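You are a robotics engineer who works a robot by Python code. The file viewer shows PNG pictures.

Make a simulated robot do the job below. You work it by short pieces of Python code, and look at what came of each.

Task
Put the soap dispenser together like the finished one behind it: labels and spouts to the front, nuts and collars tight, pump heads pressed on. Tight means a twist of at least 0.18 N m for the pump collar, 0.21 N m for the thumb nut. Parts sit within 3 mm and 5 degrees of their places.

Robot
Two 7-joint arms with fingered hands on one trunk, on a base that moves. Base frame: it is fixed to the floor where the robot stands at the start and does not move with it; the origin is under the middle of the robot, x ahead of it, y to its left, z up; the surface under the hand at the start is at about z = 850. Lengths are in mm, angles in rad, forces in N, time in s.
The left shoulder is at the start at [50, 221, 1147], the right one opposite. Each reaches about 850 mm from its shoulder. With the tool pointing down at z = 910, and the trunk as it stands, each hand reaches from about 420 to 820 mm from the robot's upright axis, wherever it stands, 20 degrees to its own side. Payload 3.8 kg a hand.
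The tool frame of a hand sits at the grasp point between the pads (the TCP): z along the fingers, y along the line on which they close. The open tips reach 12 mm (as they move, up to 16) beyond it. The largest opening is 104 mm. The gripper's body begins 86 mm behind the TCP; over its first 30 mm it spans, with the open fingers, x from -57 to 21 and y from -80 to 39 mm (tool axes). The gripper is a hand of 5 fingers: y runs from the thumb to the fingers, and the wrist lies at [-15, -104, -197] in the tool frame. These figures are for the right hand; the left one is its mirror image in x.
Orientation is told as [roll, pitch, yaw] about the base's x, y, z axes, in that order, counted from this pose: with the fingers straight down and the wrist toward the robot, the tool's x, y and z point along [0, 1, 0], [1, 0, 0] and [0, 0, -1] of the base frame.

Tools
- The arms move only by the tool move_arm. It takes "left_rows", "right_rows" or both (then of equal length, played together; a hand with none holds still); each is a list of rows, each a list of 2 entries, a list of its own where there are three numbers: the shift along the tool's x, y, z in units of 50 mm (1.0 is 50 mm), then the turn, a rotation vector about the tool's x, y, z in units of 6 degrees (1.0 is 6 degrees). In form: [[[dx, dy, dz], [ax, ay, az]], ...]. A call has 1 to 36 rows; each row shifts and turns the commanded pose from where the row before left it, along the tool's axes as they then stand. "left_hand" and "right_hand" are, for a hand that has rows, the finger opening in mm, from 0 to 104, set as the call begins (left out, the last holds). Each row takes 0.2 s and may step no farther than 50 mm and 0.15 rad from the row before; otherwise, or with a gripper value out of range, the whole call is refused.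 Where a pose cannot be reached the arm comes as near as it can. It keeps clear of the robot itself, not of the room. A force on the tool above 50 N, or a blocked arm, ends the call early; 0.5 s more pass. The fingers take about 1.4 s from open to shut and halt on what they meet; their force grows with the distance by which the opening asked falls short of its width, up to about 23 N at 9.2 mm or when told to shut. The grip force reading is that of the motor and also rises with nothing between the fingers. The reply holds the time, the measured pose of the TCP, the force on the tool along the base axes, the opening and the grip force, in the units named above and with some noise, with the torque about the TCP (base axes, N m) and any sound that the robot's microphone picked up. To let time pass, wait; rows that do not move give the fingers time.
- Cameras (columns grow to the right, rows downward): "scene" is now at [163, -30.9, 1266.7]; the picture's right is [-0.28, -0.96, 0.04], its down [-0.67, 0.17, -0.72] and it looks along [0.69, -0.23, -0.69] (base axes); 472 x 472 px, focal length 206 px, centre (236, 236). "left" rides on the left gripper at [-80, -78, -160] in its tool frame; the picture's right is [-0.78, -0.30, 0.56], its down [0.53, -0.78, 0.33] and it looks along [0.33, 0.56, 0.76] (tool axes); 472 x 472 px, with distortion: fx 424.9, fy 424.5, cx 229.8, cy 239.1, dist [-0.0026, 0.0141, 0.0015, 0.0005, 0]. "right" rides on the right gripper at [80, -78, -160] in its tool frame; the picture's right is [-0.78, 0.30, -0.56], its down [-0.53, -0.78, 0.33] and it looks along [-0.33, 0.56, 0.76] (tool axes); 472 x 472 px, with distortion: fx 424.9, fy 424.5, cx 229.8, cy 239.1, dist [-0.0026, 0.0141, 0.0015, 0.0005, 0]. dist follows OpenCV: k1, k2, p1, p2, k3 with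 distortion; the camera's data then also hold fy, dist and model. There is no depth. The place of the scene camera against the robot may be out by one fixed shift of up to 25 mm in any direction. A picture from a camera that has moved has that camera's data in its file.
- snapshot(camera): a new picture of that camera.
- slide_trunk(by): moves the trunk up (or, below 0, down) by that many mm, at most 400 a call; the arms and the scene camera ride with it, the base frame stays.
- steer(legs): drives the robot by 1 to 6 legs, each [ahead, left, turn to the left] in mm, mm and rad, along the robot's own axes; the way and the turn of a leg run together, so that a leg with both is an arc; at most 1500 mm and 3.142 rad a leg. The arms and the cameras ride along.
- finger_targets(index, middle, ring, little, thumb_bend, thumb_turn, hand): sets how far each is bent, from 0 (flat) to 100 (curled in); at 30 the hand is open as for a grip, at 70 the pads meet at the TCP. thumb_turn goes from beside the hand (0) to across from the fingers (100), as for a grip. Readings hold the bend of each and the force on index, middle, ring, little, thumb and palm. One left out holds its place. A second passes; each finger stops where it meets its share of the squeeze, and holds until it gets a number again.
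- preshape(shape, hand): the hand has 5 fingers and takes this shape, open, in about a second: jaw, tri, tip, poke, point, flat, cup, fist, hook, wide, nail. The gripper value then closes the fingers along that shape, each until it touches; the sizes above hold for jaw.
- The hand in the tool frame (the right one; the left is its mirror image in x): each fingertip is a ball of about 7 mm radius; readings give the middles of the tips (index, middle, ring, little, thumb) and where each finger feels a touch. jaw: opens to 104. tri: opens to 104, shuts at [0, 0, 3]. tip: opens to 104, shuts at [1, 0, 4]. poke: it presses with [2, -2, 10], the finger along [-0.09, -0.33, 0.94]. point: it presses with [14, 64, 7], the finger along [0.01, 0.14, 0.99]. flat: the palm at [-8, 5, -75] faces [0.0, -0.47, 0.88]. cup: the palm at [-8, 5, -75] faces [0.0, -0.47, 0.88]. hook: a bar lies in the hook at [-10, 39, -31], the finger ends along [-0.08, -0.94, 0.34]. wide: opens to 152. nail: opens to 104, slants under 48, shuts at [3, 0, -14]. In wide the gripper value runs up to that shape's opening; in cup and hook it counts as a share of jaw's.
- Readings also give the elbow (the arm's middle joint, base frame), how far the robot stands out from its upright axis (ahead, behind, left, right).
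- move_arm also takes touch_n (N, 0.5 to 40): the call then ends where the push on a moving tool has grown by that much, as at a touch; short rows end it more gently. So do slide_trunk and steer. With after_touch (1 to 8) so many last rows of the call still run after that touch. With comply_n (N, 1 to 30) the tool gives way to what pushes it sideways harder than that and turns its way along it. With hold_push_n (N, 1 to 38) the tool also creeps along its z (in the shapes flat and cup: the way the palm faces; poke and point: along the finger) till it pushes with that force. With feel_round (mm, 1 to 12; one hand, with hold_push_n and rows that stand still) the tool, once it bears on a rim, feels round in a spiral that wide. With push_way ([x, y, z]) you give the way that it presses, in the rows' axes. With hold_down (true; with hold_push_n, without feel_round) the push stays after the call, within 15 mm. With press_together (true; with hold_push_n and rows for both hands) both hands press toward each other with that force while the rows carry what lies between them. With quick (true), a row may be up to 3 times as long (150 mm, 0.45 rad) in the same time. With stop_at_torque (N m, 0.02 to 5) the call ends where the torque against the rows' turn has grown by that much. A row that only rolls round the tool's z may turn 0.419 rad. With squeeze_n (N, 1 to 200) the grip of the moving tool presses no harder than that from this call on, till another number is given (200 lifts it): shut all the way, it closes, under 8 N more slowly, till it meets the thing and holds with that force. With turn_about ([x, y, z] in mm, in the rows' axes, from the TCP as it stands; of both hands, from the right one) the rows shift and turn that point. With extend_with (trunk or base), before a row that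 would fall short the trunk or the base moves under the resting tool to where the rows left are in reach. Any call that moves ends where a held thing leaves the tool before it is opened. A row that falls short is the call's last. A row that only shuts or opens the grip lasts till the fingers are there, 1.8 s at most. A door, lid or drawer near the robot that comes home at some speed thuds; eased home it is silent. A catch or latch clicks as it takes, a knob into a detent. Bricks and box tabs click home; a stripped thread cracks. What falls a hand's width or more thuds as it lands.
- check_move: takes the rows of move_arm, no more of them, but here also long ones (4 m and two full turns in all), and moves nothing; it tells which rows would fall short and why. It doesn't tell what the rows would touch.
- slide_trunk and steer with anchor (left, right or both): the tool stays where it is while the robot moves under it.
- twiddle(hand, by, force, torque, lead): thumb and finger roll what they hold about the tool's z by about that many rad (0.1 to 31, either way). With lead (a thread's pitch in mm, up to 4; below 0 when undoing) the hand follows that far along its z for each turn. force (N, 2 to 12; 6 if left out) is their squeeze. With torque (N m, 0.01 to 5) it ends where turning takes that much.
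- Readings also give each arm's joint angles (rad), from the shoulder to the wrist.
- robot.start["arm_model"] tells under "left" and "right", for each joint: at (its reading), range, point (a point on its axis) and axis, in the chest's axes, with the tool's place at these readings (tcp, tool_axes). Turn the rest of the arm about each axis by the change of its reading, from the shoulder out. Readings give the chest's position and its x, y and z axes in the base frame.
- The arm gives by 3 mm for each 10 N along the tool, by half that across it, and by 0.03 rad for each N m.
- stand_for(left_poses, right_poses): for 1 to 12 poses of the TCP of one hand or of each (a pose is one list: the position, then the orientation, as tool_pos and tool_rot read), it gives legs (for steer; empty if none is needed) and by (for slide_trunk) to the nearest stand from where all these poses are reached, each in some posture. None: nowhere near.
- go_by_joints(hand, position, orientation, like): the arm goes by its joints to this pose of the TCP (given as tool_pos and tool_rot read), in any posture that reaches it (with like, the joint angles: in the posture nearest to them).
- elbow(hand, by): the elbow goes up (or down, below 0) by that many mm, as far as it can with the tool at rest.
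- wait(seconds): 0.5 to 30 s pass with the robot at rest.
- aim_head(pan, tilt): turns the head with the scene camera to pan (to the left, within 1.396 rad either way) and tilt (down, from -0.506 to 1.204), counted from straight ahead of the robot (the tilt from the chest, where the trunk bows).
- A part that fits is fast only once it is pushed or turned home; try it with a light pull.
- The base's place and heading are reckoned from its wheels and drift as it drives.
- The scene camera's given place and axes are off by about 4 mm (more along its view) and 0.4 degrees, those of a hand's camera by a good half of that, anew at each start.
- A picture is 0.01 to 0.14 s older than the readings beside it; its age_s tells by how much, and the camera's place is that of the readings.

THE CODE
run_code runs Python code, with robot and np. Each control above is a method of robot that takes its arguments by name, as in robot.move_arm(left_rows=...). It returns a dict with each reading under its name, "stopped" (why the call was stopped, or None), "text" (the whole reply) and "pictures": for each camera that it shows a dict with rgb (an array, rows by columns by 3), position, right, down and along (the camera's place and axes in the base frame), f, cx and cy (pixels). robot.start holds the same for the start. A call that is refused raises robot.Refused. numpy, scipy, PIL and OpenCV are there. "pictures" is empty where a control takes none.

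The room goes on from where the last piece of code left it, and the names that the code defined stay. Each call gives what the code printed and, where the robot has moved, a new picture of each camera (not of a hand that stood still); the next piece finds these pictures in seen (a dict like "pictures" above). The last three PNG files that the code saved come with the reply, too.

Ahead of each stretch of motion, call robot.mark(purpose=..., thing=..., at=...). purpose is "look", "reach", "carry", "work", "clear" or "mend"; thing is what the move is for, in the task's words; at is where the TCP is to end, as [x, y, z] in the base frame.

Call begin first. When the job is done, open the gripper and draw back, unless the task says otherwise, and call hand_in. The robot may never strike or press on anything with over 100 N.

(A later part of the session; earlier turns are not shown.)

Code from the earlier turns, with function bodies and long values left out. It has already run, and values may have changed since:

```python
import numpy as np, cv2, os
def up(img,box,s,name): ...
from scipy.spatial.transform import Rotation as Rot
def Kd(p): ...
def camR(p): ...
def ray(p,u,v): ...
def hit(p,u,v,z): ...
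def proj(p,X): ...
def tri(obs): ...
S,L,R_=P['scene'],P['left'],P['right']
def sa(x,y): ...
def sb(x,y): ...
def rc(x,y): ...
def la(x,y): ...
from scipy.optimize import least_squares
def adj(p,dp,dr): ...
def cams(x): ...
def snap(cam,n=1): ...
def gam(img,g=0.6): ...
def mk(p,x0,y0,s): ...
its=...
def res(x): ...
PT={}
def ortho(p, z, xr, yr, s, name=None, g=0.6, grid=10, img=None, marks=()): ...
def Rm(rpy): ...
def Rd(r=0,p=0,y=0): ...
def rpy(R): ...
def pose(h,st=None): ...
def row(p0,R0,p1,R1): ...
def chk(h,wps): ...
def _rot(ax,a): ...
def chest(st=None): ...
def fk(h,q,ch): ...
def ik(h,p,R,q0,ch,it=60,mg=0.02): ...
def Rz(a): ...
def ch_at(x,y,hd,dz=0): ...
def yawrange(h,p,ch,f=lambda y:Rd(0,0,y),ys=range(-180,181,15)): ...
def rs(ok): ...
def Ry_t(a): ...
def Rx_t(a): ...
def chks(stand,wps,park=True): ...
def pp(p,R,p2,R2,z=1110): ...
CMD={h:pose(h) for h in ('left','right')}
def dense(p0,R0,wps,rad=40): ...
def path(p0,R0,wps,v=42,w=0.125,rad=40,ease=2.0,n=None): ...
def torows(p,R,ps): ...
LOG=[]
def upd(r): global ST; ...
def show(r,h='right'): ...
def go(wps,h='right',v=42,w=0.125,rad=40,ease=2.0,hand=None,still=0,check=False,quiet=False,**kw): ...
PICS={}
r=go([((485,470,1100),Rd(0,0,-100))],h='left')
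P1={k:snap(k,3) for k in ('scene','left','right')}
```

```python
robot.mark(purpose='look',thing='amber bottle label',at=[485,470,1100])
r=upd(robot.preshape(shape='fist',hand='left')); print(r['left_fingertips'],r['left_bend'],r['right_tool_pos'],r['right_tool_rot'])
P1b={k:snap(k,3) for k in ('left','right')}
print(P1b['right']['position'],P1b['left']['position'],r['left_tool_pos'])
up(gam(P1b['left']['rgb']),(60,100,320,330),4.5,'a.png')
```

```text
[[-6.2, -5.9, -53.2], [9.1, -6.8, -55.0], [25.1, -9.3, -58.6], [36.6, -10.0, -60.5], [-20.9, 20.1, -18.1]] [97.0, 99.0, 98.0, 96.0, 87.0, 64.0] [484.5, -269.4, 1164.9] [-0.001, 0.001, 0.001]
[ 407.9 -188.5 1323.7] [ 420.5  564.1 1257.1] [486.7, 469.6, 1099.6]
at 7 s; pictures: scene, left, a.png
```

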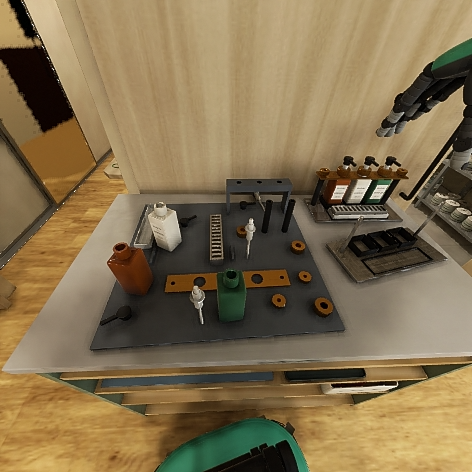

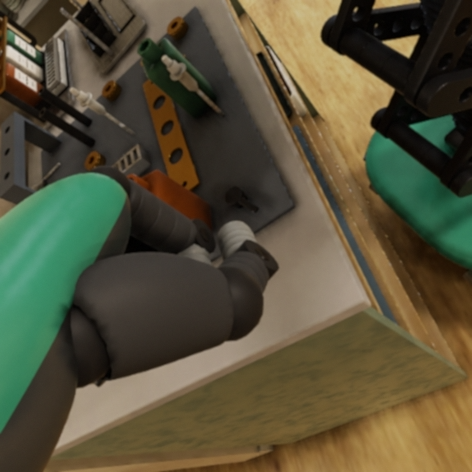

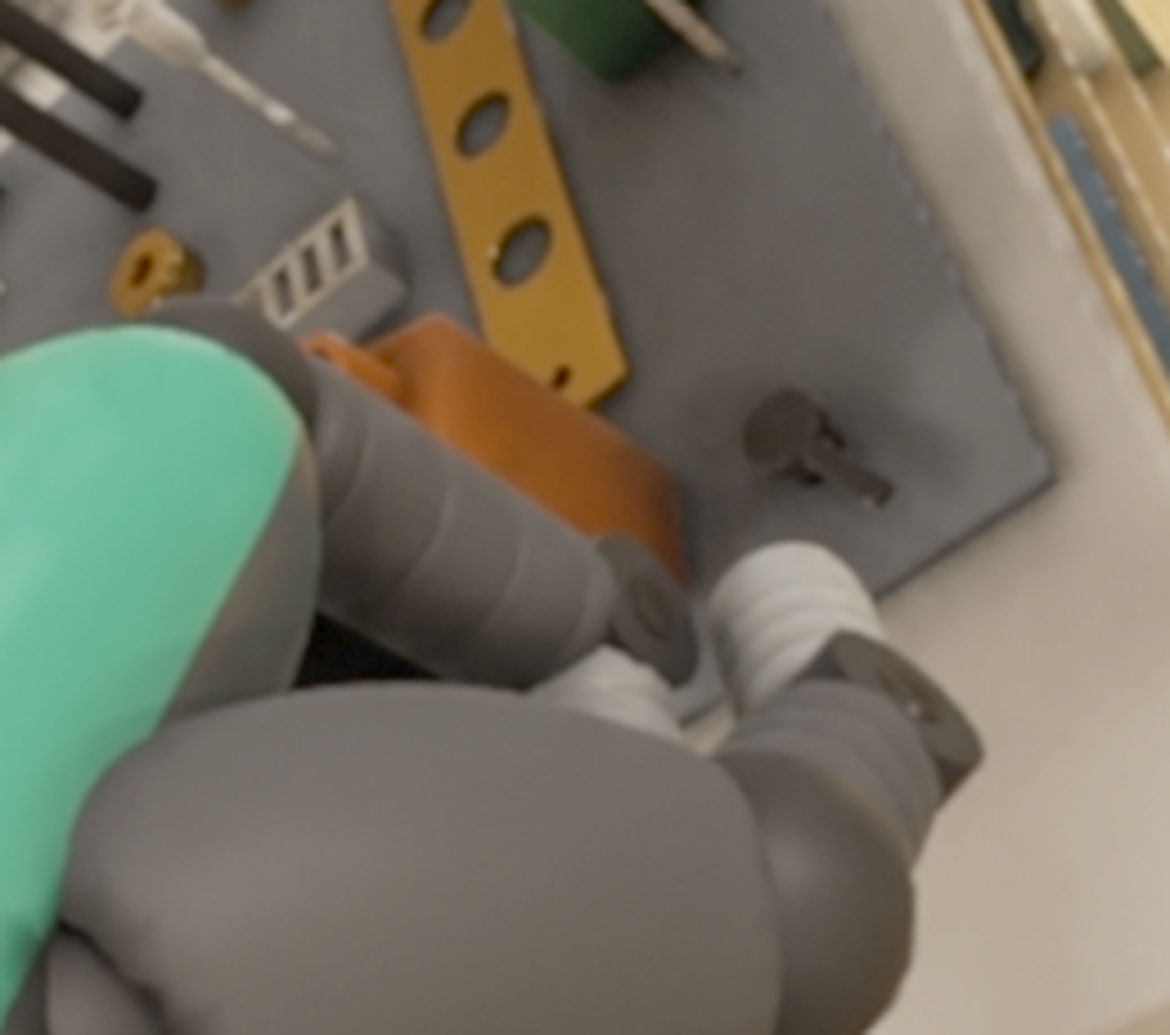

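```python
VIEWS={}  # name -> (pic, camtype, stand)
VIEWS['S0']=(S,'scene',0);VIEWS['L0']=(L,'left',0);VIEWS['R0']=(R_,'right',0)
VIEWS['S1']=(P1['scene'],'scene',1);VIEWS['L1']=(P1['left'],'left',1);VIEWS['R1']=(P1['right'],'right',1)
nm={id(S):'S0',id(L):'L0',id(R_):'R0'}
OBS={k:[(nm[id(p)],u,w) for p,u,w in v] for k,v in its.items() if not k.startswith('white')}
def ob(view,x0,y0,s,d):
    for k,(x,y) in d.items(): OBS.setdefault(k,[]).append((view,x0+x/s-.5,y0+y/s-.5))
ob('R1',0,0,5.5,{'rack hole1':(437,205),'rack hole2':(674,439),'rack hole3':(896,660),'rack FL':(222,100),'rack BL':(364,32),'rack BR':(1066,742),'rack FR':(972,832),'sleeve1 top':(378,725),'sleeve2 top':(641,969),'mat BR':(985,962),'head2':(443,513),'pump3 tip':(592,828)})
ob('S1',85,165,5,{'rack hole1':(769,86),'rack hole2':(872,85),'rack hole3':(972,84),'sleeve1 top':(924,180),'sleeve2 top':(1039,179),'plate hole L':(440,591),'plate hole R':(985,562),'plate FL':(400,636),'plate BL':(413,551),'green top':(731,549),'amber top':(175,411),'collarA':(1066,402),'collarB':(1195,702),'nutA':(1101,556),'nutB':(970,677),'head3':(192,738),'head1':(496,278),'head2':(790,193),'grate c1':(627,246),'grate c2':(680,245),'grate c3':(622,473),'grate c4':(694,470),'pump1 top':(831,270),'pump2 top':(554,612),'mat FR':(1300,825),'tray FL':(242,400),'white top':(375,199)})
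ob('L1',0,0,4.3,{'plate hole L':(801,786),'plate FL':(863,783),'green top':(628,193),'collarA':(474,377),'collarB':(759,102),'collarC':(399,682),'head3':(1008,840),'mat FR':(850,26),'sleeve1 top':(189,481),'rack hole1':(38,750),'rack hole2':(39,648),'rack hole3':(41,552),'pump2 top':(712,245),'rod1 top':(273,37),'grate c4':(603,617),'base FL':(637,93),'base BL':(452,305)})
ob('L0',0,0,2.7,{'grate c3':(905,826),'grate c4':(981,803),'collarC':(1048,510)})
ob('S0',170,155,11,{'plate hole R':(735,1102),'nutA':(961,1086)})
ob('S0',40,150,5,{'nutB':(947,615),'collarB':(1143,634),'mat FR':(1230,738)})
ob('S0',55,180,8,{'amber top':(217,345),'white top':(560,75),'head3':(260,808)})
CAL={'scene':np.zeros(6),'left':np.zeros(6),'right':np.zeros(6)}; DRIFT=np.zeros(3)
def cor(p,cam,cal=None,stand=1,drift=None,pv=None):
    cal=CAL[cam] if cal is None else cal
    Rc=camR(p); pos=np.array(p['position'],float)+Rc@cal[:3]; Rn=Rc@Rot.from_rotvec(cal[3:]).as_matrix()
    if pv is not None: pos=pos+pv[:3]; Rn=Rot.from_rotvec(pv[3:]).as_matrix()@Rn
    if stand==0:
        d=DRIFT if drift is None else drift; Q=Rot.from_euler('z',d[2]).as_matrix(); pos=Q@pos+[d[0],d[1],0]; Rn=Q@Rn
    q=dict(p); q['position']=pos; q['right'],q['down'],q['along']=Rn.T; return q
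def fproj(p,X):
    Xc=(np.atleast_2d(X)-p['position'])@np.array([p['right'],p['down'],p['along']]).T; K,d=Kd(p)
    x=Xc[:,0]/Xc[:,2];y=Xc[:,1]/Xc[:,2];r2=x*x+y*y;k=1+d[0]*r2+d[1]*r2*r2
    return np.stack([K[0,0]*(x*k+2*d[2]*x*y+d[3]*(r2+2*x*x))+K[0,2],K[1,1]*(y*k+d[2]*(r2+2*y*y)+2*d[3]*x*y)+K[1,2]],1)
def bundle(verbose=True,sig=0.35):
    global DRIFT,VC,PT
    names=[k for k,v in OBS.items() if len(v)>1]; vn=list(VIEWS); cn=['scene','left','right']
    X0=np.array([tri([(cor(VIEWS[v][0],VIEWS[v][1],stand=VIEWS[v][2]),u,w) for v,u,w in OBS[k]])[0] for k in names])
    by={v:[(i,u,w) for i,k in enumerate(names) for vv,u,w in OBS[k] if vv==v] for v in vn}
    by={v:(np.array([a[0] for a in b],int),np.array([a[1:] for a in b])) for v,b in by.items() if b}
    nv=len(vn)
    def unp(x): return x[:18].reshape(3,6),x[18:21],x[21:21+6*nv].reshape(nv,6),x[21+6*nv:].reshape(-1,3)
    def vc(x):
        cal,dr,pv,X=unp(x); return {v:cor(VIEWS[v][0],VIEWS[v][1],cal[cn.index(VIEWS[v][1])],VIEWS[v][2],dr,pv[i]) for i,v in enumerate(vn)}
    def rs_(x):
        cal,dr,pv,X=unp(x); cs=vc(x); r=[((fproj(cs[v],X[i])-uv)/sig).ravel() for v,(i,uv) in by.items()]
        r+=[cal[0]/([15]*3+[.006]*3),cal[1]/([1.5]*3+[.003]*3),cal[2]/([1.5]*3+[.003]*3),dr/[4,4,.005]]
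        r+=[pv[i]/(([.4]*3+[.001]*3) if VIEWS[v][1]!='scene' else ([1.2]*3+[.002]*3)) for i,v in enumerate(vn)]
        return np.concatenate(r)
    x0=np.r_[np.concatenate([CAL[k] for k in cn]),DRIFT,np.zeros(6*nv),X0.ravel()]
    s=least_squares(rs_,x0,x_scale='jac',loss='soft_l1',f_scale=2,max_nfev=25)
    cal,DRIFT,pv,X=unp(s.x)
    for i,k in enumerate(cn): CAL[k]=cal[i]
    VC=vc(s.x); PT=dict(zip(names,X))
    with np.printoptions(precision=4):
        print(CAL,DRIFT,s.cost)
        if verbose: print(dict(zip(vn,pv)))
    for k in names:
        e=[(v,round(float(np.linalg.norm(fproj(VC[v],PT[k])[0]-[u,w])),1)) for v,u,w in OBS[k]]
        if verbose or max(a[1] for a in e)>1: print(k,PT[k],e)
CAL['scene'][:3]=camR(S).T@[6,15,-1]
bundle()
```

```text
{'scene': array([-15.7754,  -3.0813,   2.9263,  -0.002 ,  -0.0081,   0.0034]), 'left': array([ 0.3586, -2.9872, -0.2378, -0.0063, -0.0012,  0.0012]), 'right': array([-2.4747,  1.0886, -1.0109,  0.0003, -0.0003,  0.0002])} [ 0.6105  2.8771 -0.004 ] 60.45103729865666
{'S0': array([-1.1037, -0.6141,  0.2637,  0.0005, -0.0003,  0.0009]), 'L0': array([ 0.1187, -0.1146,  0.02  , -0.0002,  0.0004, -0.0005]), 'R0': array([-0.0001,  0.214 ,  0.1431,  0.0006, -0.0003,  0.0001]), 'S1': array([ 1.1708,  0.7028, -0.2686,  0.0003,  0.0003, -0.0006]), 'L1': array([ 0.0107,  0.0159,  0.0285, -0.0001, -0.0005,  0.0008]), 'R1': array([-0.1357, -0.1192, -0.1944, -0.0005,  0.0003, -0.0001])}
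pump1 top [581.9 -67.2 987.3] [('S0', 0.5), ('L0', 0.2), ('S1', 0.2)]
pump1 tip [580.7 -67.4 859.7] [('S0', 0.4), ('L0', 0.1)]
sleeve1 top [ 664.3 -147.6  964.7] [('S0', 0.1), ('L0', 0.2), ('R0', 0.1), ('R1', 0.1), ('S1', 0.3), ('L1', 0.4)]
sleeve2 top [ 652.3 -206.2  965.3] [('S0', 0.2), ('R0', 0.0), ('R1', 0.1), ('S1', 0.3)]
rack hole3 [ 751.7 -215.5  964.2] [('S0', 0.3), ('L0', 0.1), ('R0', 0.3), ('R1', 0.3), ('S1', 0.2), ('L1', 0.4)]
rack hole2 [ 763.2 -156.8  964.2] [('S0', 0.3), ('L0', 0.2), ('R1', 0.0), ('S1', 0.1), ('L1', 0.0)]
rack hole1 [774.1 -98.4 964.5] [('S0', 0.1), ('L0', 0.1), ('R1', 0.1), ('S1', 0.1), ('L1', 0.0)]
rack BL [799.6 -68.6 963.8] [('S0', 0.4), ('L0', 0.1), ('R1', 0.2)]
rack FL [757.8 -62.3 967.1] [('S0', 0.3), ('L0', 0.8), ('R1', 0.6)]
rack BR [ 763.1 -253.6  963.9] [('S0', 0.2), ('R0', 0.1), ('R1', 0.1)]
rack FR [ 728.  -246.   962.3] [('S0', 0.3), ('R0', 0.3), ('R1', 0.2)]
mat BR [ 789.3 -282.4  857.1] [('S0', 0.3), ('R0', 0.2), ('R1', 0.2)]
green top [457.1   9.5 985.2] [('S0', 0.1), ('L0', 0.1), ('S1', 0.2), ('L1', 0.3)]
plate hole L [549.6 117.1 865.7] [('S0', 0.1), ('L0', 0.2), ('S1', 0.1), ('L1', 0.3)]
plate FL [531.7 135.4 864.4] [('S0', 0.1), ('L0', 0.2), ('S1', 0.3), ('L1', 0.3)]
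plate BL [574.  126.8 866.3] [('S0', 0.2), ('L0', 0.1), ('S1', 0.2)]
collarA [ 575.2 -205.   877.7] [('S0', 0.2), ('R0', 0.0), ('S1', 0.2), ('L1', 0.1)]
rod1 top [ 536.4 -316.7  983.4] [('S0', 0.6), ('R0', 0.1), ('L1', 0.2)]
base FL [ 446.3 -297.1  861.9] [('S0', 0.5), ('R0', 0.2), ('L1', 0.9)]
base BL [ 573.9 -298.6  861.6] [('S0', 0.7), ('R0', 0.1), ('L1', 0.2)]
frame FL [ 451.5 -348.4  866.3] [('S0', 0.2), ('R0', 0.1)]
frame BR [ 494.7 -532.3  865.1] [('S0', 0.6), ('R0', 0.2)]
frame BL [ 497.2 -349.7  864.7] [('S0', 0.3), ('R0', 0.1)]
pock3 BR [ 561.3 -533.8  882.4] [('S0', 0.2), ('R0', 0.1)]
ref nut [ 747.9 -359.2  987.7] [('S0', 0.4), ('R0', 0.1)]
ref FL [ 664.4 -322.3  861.5] [('S0', 0.9), ('R0', 0.3)]
ref head1 [ 736.9 -416.6 1022.2] [('S0', 0.2), ('R0', 0.1)]
ref head2 [ 720.1 -479.4 1022.8] [('S0', 0.2), ('R0', 0.1)]
head2 [ 784.7 -121.1  880.1] [('S0', 0.1), ('L0', 0.2), ('R0', 0.3), ('R1', 0.3), ('S1', 0.7)]
head2 tip [ 782.2 -161.6  878.9] [('S0', 0.3), ('L0', 0.3), ('R0', 0.2)]
head1 [743.4  71.2 880.8] [('S0', 0.1), ('L0', 0.1), ('S1', 0.2)]
head1 tip [762.8  34.4 875.4] [('S0', 0.2), ('L0', 0.1)]
pump3 tip [ 748.  -185.4  864.5] [('S0', 0.2), ('L0', 0.5), ('R1', 0.6)]
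pump2 top [447.2  68.3 986.5] [('S0', 0.5), ('L0', 0.2), ('S1', 0.0), ('L1', 0.2)]
grate c1 [746.6  -6.6 885.2] [('S0', 0.4), ('L0', 0.1), ('S1', 0.5)]
grate c2 [740.1 -36.9 886.1] [('S0', 0.3), ('L0', 0.1), ('S1', 0.2)]
bar1 near [582.5 -29.4 864.1] [('S0', 0.6), ('L0', 0.2)]
bar2 near [621.  166.2 863.7] [('S0', 0.3), ('L0', 0.1)]
tray FR [675.8 164.9 876.5] [('S0', 0.5), ('L0', 0.2)]
tray FL [680.8 203.6 877.5] [('S0', 0.0), ('L0', 0.0), ('S1', 0.1)]
plate hole R [ 501.2 -125.9  865.6] [('S1', 0.1), ('S0', 0.1)]
amber top [564.3 187.1 985.9] [('S1', 0.1), ('S0', 0.1)]
collarB [ 409.3 -173.3  879.2] [('S1', 0.0), ('L1', 0.1), ('S0', 0.1)]
nutA [ 485.8 -175.4  873.8] [('S1', 0.1), ('S0', 0.1)]
nutB [445.3 -91.1 875.1] [('S1', 0.1), ('S0', 0.1)]
head3 [500.1 210.2 878.5] [('S1', 1.0), ('L1', 0.1), ('S0', 0.6)]
grate c3 [580.9  27.4 882.7] [('S1', 0.4), ('L0', 0.2)]
grate c4 [573.9  -3.3 883.6] [('S1', 0.7), ('L1', 0.2), ('L0', 0.2)]
mat FR [ 361.4 -197.5  858.3] [('S1', 0.3), ('L1', 0.2), ('S0', 0.1)]
white top [678.7 115.6 987. ] [('S1', 0.1), ('S0', 0.1)]
collarC [667.6 -83.  879.5] [('L1', 0.0), ('L0', 0.0)]
at 7 s; pictures: none, as the robot has not moved
```

```python
def go2(wr,wl,v=42,w=0.125,rad=40,hand=None,check=False,**kw):
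    pr=path(*CMD['right'],wr,v,w,rad); pl=path(*CMD['left'],wl,v,w,rad)
    n=max(len(pr),len(pl)); pr+=[pr[-1]]*(n-len(pr)); pl+=[pl[-1]]*(n-len(pl))
    a=dict(right_rows=torows(*CMD['right'],pr),left_rows=torows(*CMD['left'],pl))
    if check: t=robot.check_move(**a)['text']; print(n,t); return t
    if hand is not None: a['right_hand']=hand
    r=upd(robot.move_arm(**a,**kw))
    if r['stopped']:
        for h in CMD: CMD[h]=pose(h)
    else: CMD['right']=pr[-1];CMD['left']=pl[-1]
    show(r); return r
# the commanded pose, as best known after the drive
CMD['right']=(np.array([484.7,-269.4,1165.0]),Rd())
Rt=Rd(0,0,79.5)@Ry_t(-14)
wr=[((735,140,1030),Rt)]; wl=[((485,470,1100),Rd(0,0,-80))]
t=go2(wr,wl,check=True)
if 'fall short' not in t:
    robot.mark(purpose='reach',thing='drip tray',at=[735,140,1030])
    r=upd(robot.preshape(shape='tri',hand='right')); print(r['right_fingertips'],r['right_bend'])
    r=go2(wr,wl,hand=30); print(r['right_fingertips'],r['right_bend'],r['right_joint angles'],r['right_elbow'],r['chest position'])
```

```text
14 every row is in reach
left fingertips at the last pose, as now bent (base frame): [[480.0, 475.0, 1151.0], [494.0, 479.0, 1154.0], [509.0, 484.0, 1157.0], [521.0, 487.0, 1159.0], [469.0, 447.0, 1118.0]]
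right fingertips at the last pose, as now bent (base frame): [[740.0, 198.0, 1027.0], [756.0, 196.0, 1030.0], [771.0, 193.0, 1038.0], [781.0, 189.0, 1060.0], [724.0, 82.0, 1029.0]]
[[8.3, 58.2, 2.4], [-9.3, 58.7, 3.7], [-25.3, -7.2, -52.4], [-35.6, -8.7, -55.7], [0.5, -58.4, 2.2]] [31.0, 30.0, 93.0, 92.0, 30.0, 97.0]
t 12.5 stop: None | pos [736.3, 138.6, 1029.2] rpy [-13.7   0.   79.5] F [-0.2, -0.7, 0.5] T [0.0, 0.01, 0.0] open 30.8 gf 0.0 ff [0.1, 0.0, 0.1, 0.1, 0.0, 0.1]
    left joints allow a turn about the tool's z of : [0.349, -4.189]
    right joints allow a turn about the tool's z of : [2.443, -0.349]
[[8.9, 21.9, 4.5], [-7.8, 21.7, 4.8], [-25.4, -7.5, -55.3], [-35.9, -9.5, -61.9], [0.1, -23.6, 2.8]] [58.0, 58.0, 95.0, 96.0, 58.0, 100.0] [1.566, 0.11, -0.99, 0.974, 1.333, -1.29, -0.724] [437.0, -148.2, 1121.0] [103.7, 80.3, 1151.0]
at 13 s; pictures: scene, right, left
```

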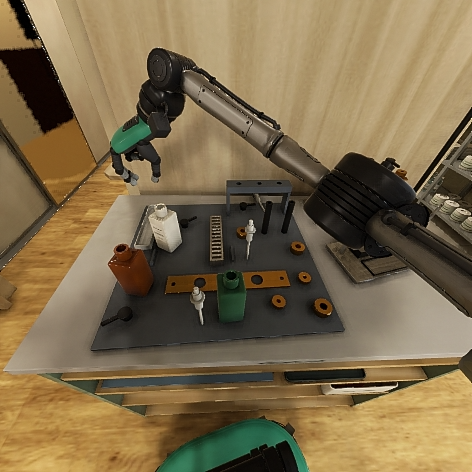

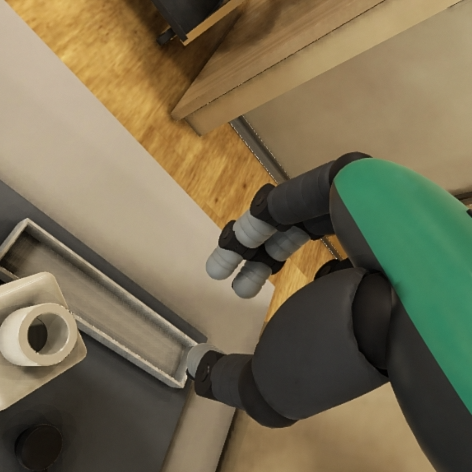

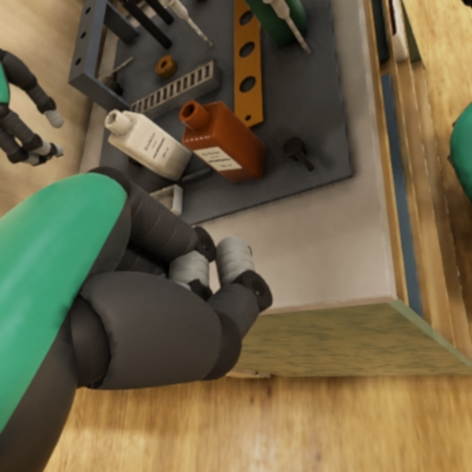

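```python
P2={k:snap(k,3) for k in ('scene','left','right')}
up(gam(P2['scene']['rgb']),(90,35,230,215),6.5,'a.png')
up(gam(P2['right']['rgb']),(0,190,290,472),4.3,'b.png')
up(gam(P2['left']['rgb']),(0,0,360,230),3.6,'c.png')
print(P2['right']['position'],P2['scene']['position'],P2['left']['position'])
```

```text
[ 607.5   82.6 1166.3] [ 256.2   50.3 1267.1] [ 393.6  534.3 1256.4]
at 13 s; pictures: a.png, b.png, c.png
```

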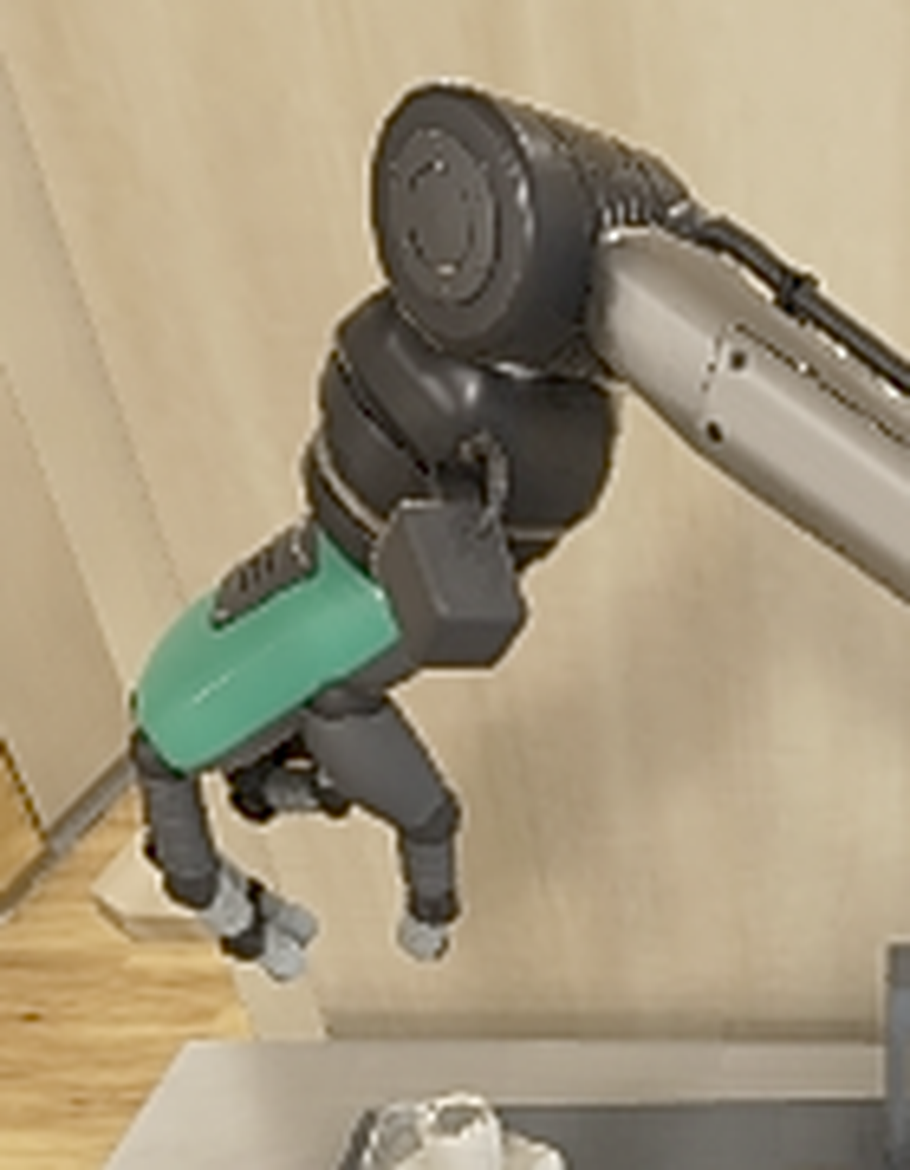

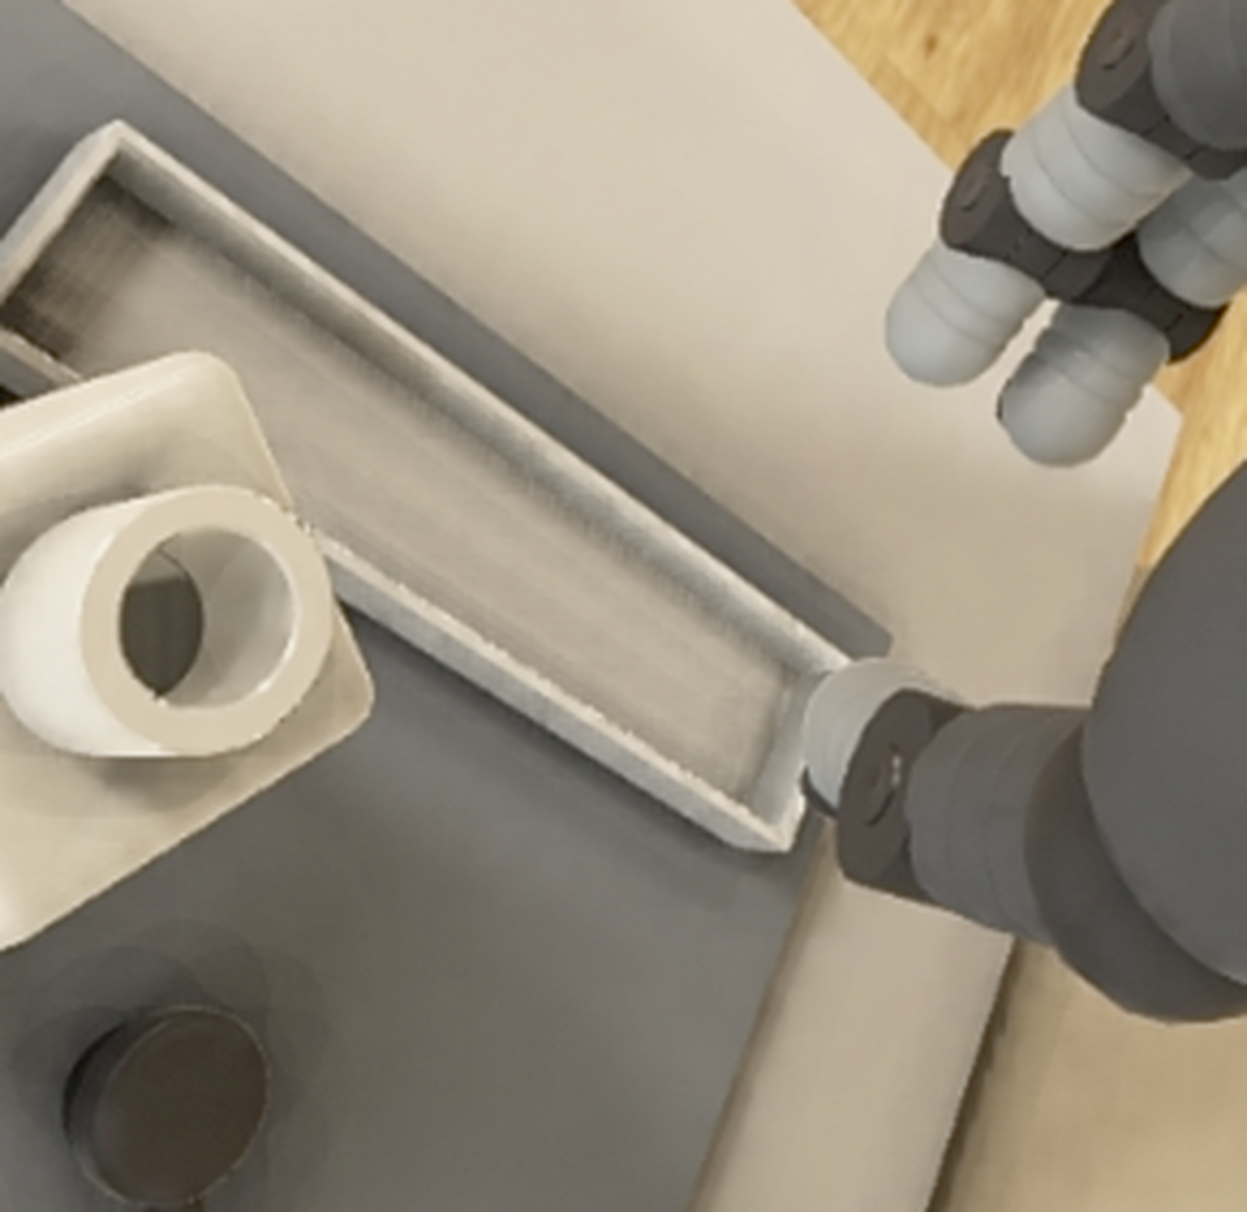

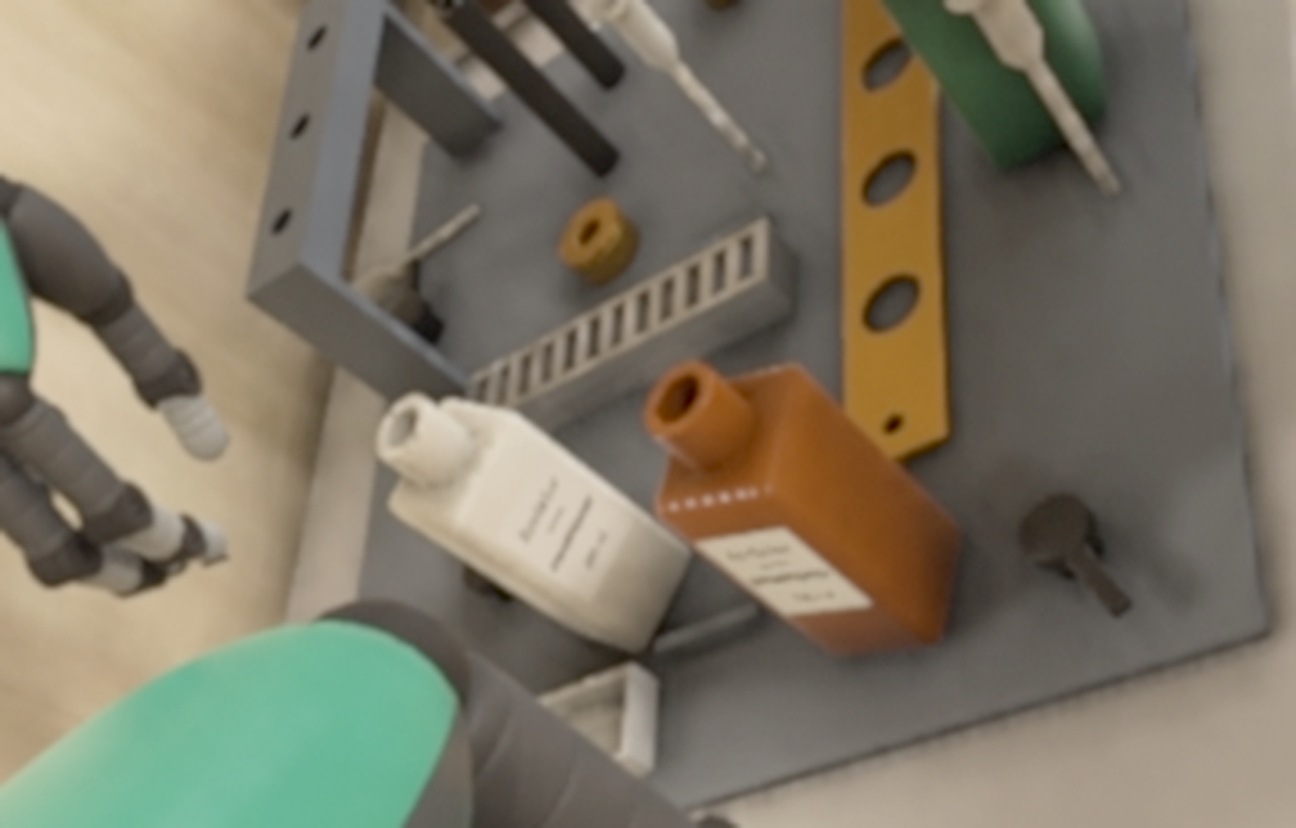

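```python
VIEWS['S2']=(P2['scene'],'scene',1);VIEWS['L2']=(P2['left'],'left',1);VIEWS['R2']=(P2['right'],'right',1)
ob('R2',0,190,4.3,{'tray FL':(118,121),'tray BR':(786,850),'white top':(207,620),'head1':(183,1104),'mat BL':(892,636)})
ob('L2',0,0,3.6,{'rack hole1':(282,221),'rack hole2':(299,126),'rack hole3':(317,38),'rack BL':(248,297),'rack FL':(303,262),'collarC':(589,231),'grate c4':(767,217),'grate c3':(772,278),'plate hole L':(893,424),'plate FL':(948,437),'amber top':(681,397),'white top':(402,426),'head3':(1055,528),'mat FL':(1270,630),'tray FR':(637,663),'pump3 tip':(477,210),'plate big1':(892,302),'plate big2':(890,178),'pump2 tip':(1110,188),'pump1 tip':(760,164)})
ob('S1',85,165,5,{'mat FL':(25,918),'mat BL':(302,195),'plate big1':(574,584),'plate big3':(861,568),'pump2 tip':(585,790)})
ob('L1',0,0,4.3,{'plate big1':(764,666),'plate big2':(726,546),'plate big3':(693,436)})
ob('L0',0,0,2.7,{'plate big1':(897,968),'plate big2':(1063,923)})
bundle(False)
for k in ('tray FL','tray FR','white top','head1','amber top','plate hole L','plate hole R','plate big1','plate big2','plate big3','mat FL','mat BL','mat FR','mat BR','grate c1','grate c2','grate c3','grate c4','rod1 top'): print(k,PT[k])
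# the hand in its own frame
def intool(p,tp,tR):
    q=dict(p); q['position']=tR.T@(p['position']-tp)
    for k in ('right','down','along'): q[k]=tR.T@p[k]
    return q
def sideview(p,tp,tR,x,name,yr=(-160,100),zr=(-250,30),s=4):
    q=intool(p,tp,tR); M=np.array([[0,0,-1],[0,1,0],[1,0,0.]])
    q2=dict(q); q2['position']=M@q['position']
    for k in ('right','down','along'): q2[k]=M@q[k]
    ortho(q2,x,(-zr[1],-zr[0]),yr,s,name)
sideview(VC['S2'],np.array([735.5,139.3,1029.5]),Rt,12,'a.png')
ortho(VC['R2'],875,(660,880),(60,240),5.5,'b.png')
```

```text
{'scene': array([-14.26  ,  -4.6519,   3.3223,  -0.0026,  -0.0088,   0.0011]), 'left': array([ 0.2081, -5.0945, -0.2436, -0.0064, -0.0008,  0.0014]), 'right': array([-0.7768,  0.6452,  0.3662,  0.0013,  0.0004, -0.0006])} [-0.3592  0.8465 -0.0015] 105.22901627004183
pump1 tip [581.1 -69.4 862.2] [('S0', 0.7), ('L0', 0.3), ('L2', 1.5)]
tray FR [675.4 163.2 876.2] [('S0', 0.3), ('L0', 0.8), ('L2', 1.1)]
head3 [500.2 208.5 878.4] [('S1', 1.1), ('L1', 0.2), ('S0', 0.5), ('L2', 0.1)]
grate c3 [581.1  25.5 882.9] [('S1', 0.5), ('L0', 0.4), ('L2', 1.2)]
mat FL [453.  265.8 856.7] [('L2', 0.5), ('S1', 1.1)]
tray FL [681.3 202.5 877.1]
tray FR [675.4 163.2 876.2]
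white top [680.  115.2 986.3]
head1 [746.   70.2 879.3]
amber top [565.  185.8 985.7]
plate hole L [550.3 115.4 865.5]
plate hole R [ 502.3 -128.3  865.6]
plate big1 [539.1  57.8 865.4]
plate big2 [526.7  -6.9 864.8]
plate big3 [513.9 -71.2 865. ]
mat FL [453.  265.8 856.7]
mat BL [874.5 181.2 865.9]
mat FR [ 362.5 -200.8  858. ]
mat BR [ 791.2 -284.   857.3]
grate c1 [748.   -7.9 884.7]
grate c2 [741.6 -38.3 885.7]
grate c3 [581.1  25.5 882.9]
grate c4 [574.6  -5.3 884.1]
rod1 top [ 538.2 -319.1  983.5]
at 13 s; pictures: a.png, b.png
```

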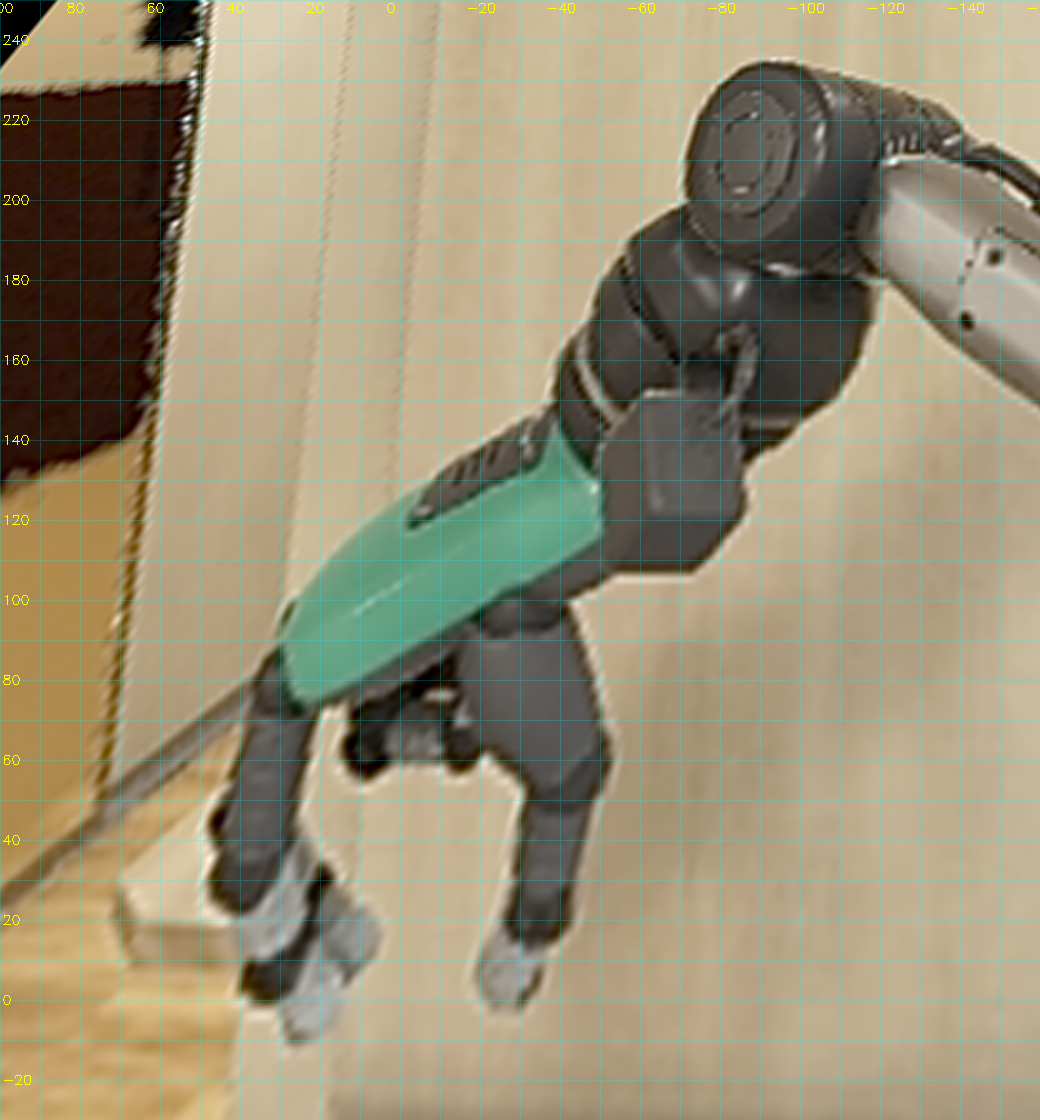

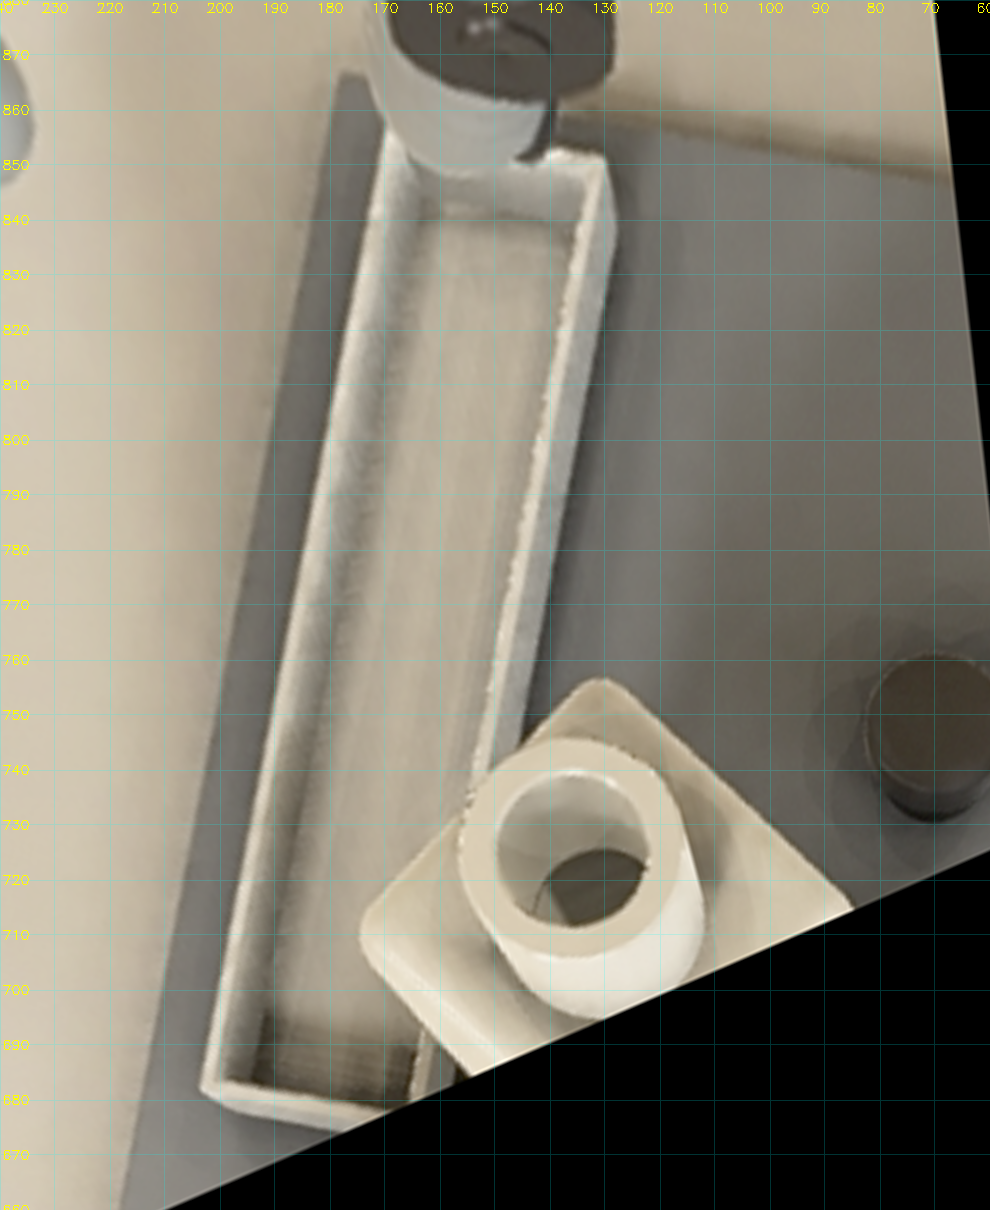

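```python
Rt=Rd(0,0,79.5)@Ry_t(-12)
G=np.array([769,147.3,875.5])
wps=[((766,147,985),Rt),(G+[0,0,16],Rt)]
go(wps+[(G,Rt)],check=True)
```

```text
6 rows: every row is in reach
right fingertips at the last pose, as now bent (base frame): [[764.0, 170.0, 871.0], [781.0, 167.0, 874.0], [779.0, 137.0, 935.0], [788.0, 134.0, 944.0], [765.0, 124.0, 873.0]]
at 13 s; pictures: scene
```

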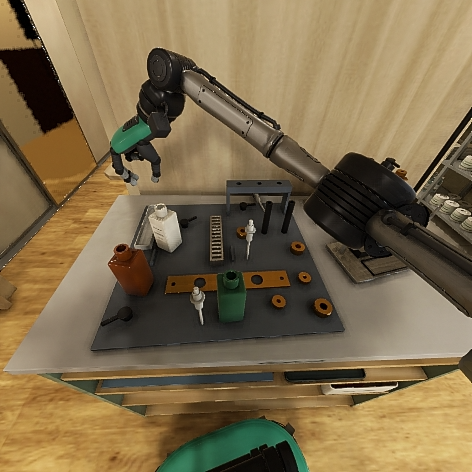

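```python
robot.mark(purpose='reach',thing='drip tray',at=list(G))
r=go(wps,hand=14,v=30); print(r['right_fingertips'],r['right_elbow'],r['right_joint angles'])
```

```text
t 14.3 stop: None | pos [769.0, 146.4, 892.8] rpy [-12.1  -0.1  79.6] F [-0.4, 0.6, -0.3] T [0.02, 0.01, -0.03] open 13.7 gf 0.0 ff [0.0, 0.1, 0.1, 0.1, 0.0, 0.1]
    right joints allow a turn about the tool's z of : [2.094, 0.0]
[[8.5, 13.4, 3.6], [-8.7, 13.7, 3.9], [-25.2, -7.3, -55.0], [-36.2, -8.0, -61.9], [0.0, -14.7, 3.3]] [430.8, -98.4, 1098.8] [1.501, -0.045, -1.196, 0.541, 1.541, -1.026, -1.026]
at 14 s; pictures: scene, right
```

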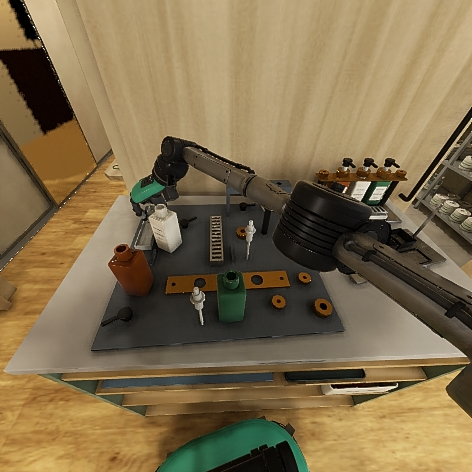

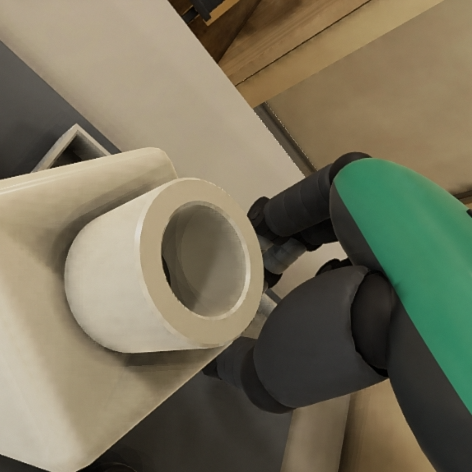

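```python
P3={k:snap(k,2) for k in ('scene','left','right')}
up(gam(P3['left']['rgb']),(0,20,240,240),5,'a.png')
up(gam(P3['scene']['rgb']),(110,130,210,260),9,'b.png')
print(P3['right']['position'])
```

```text
[ 646.1   89.8 1030.4]
at 14 s; pictures: a.png, b.png
```

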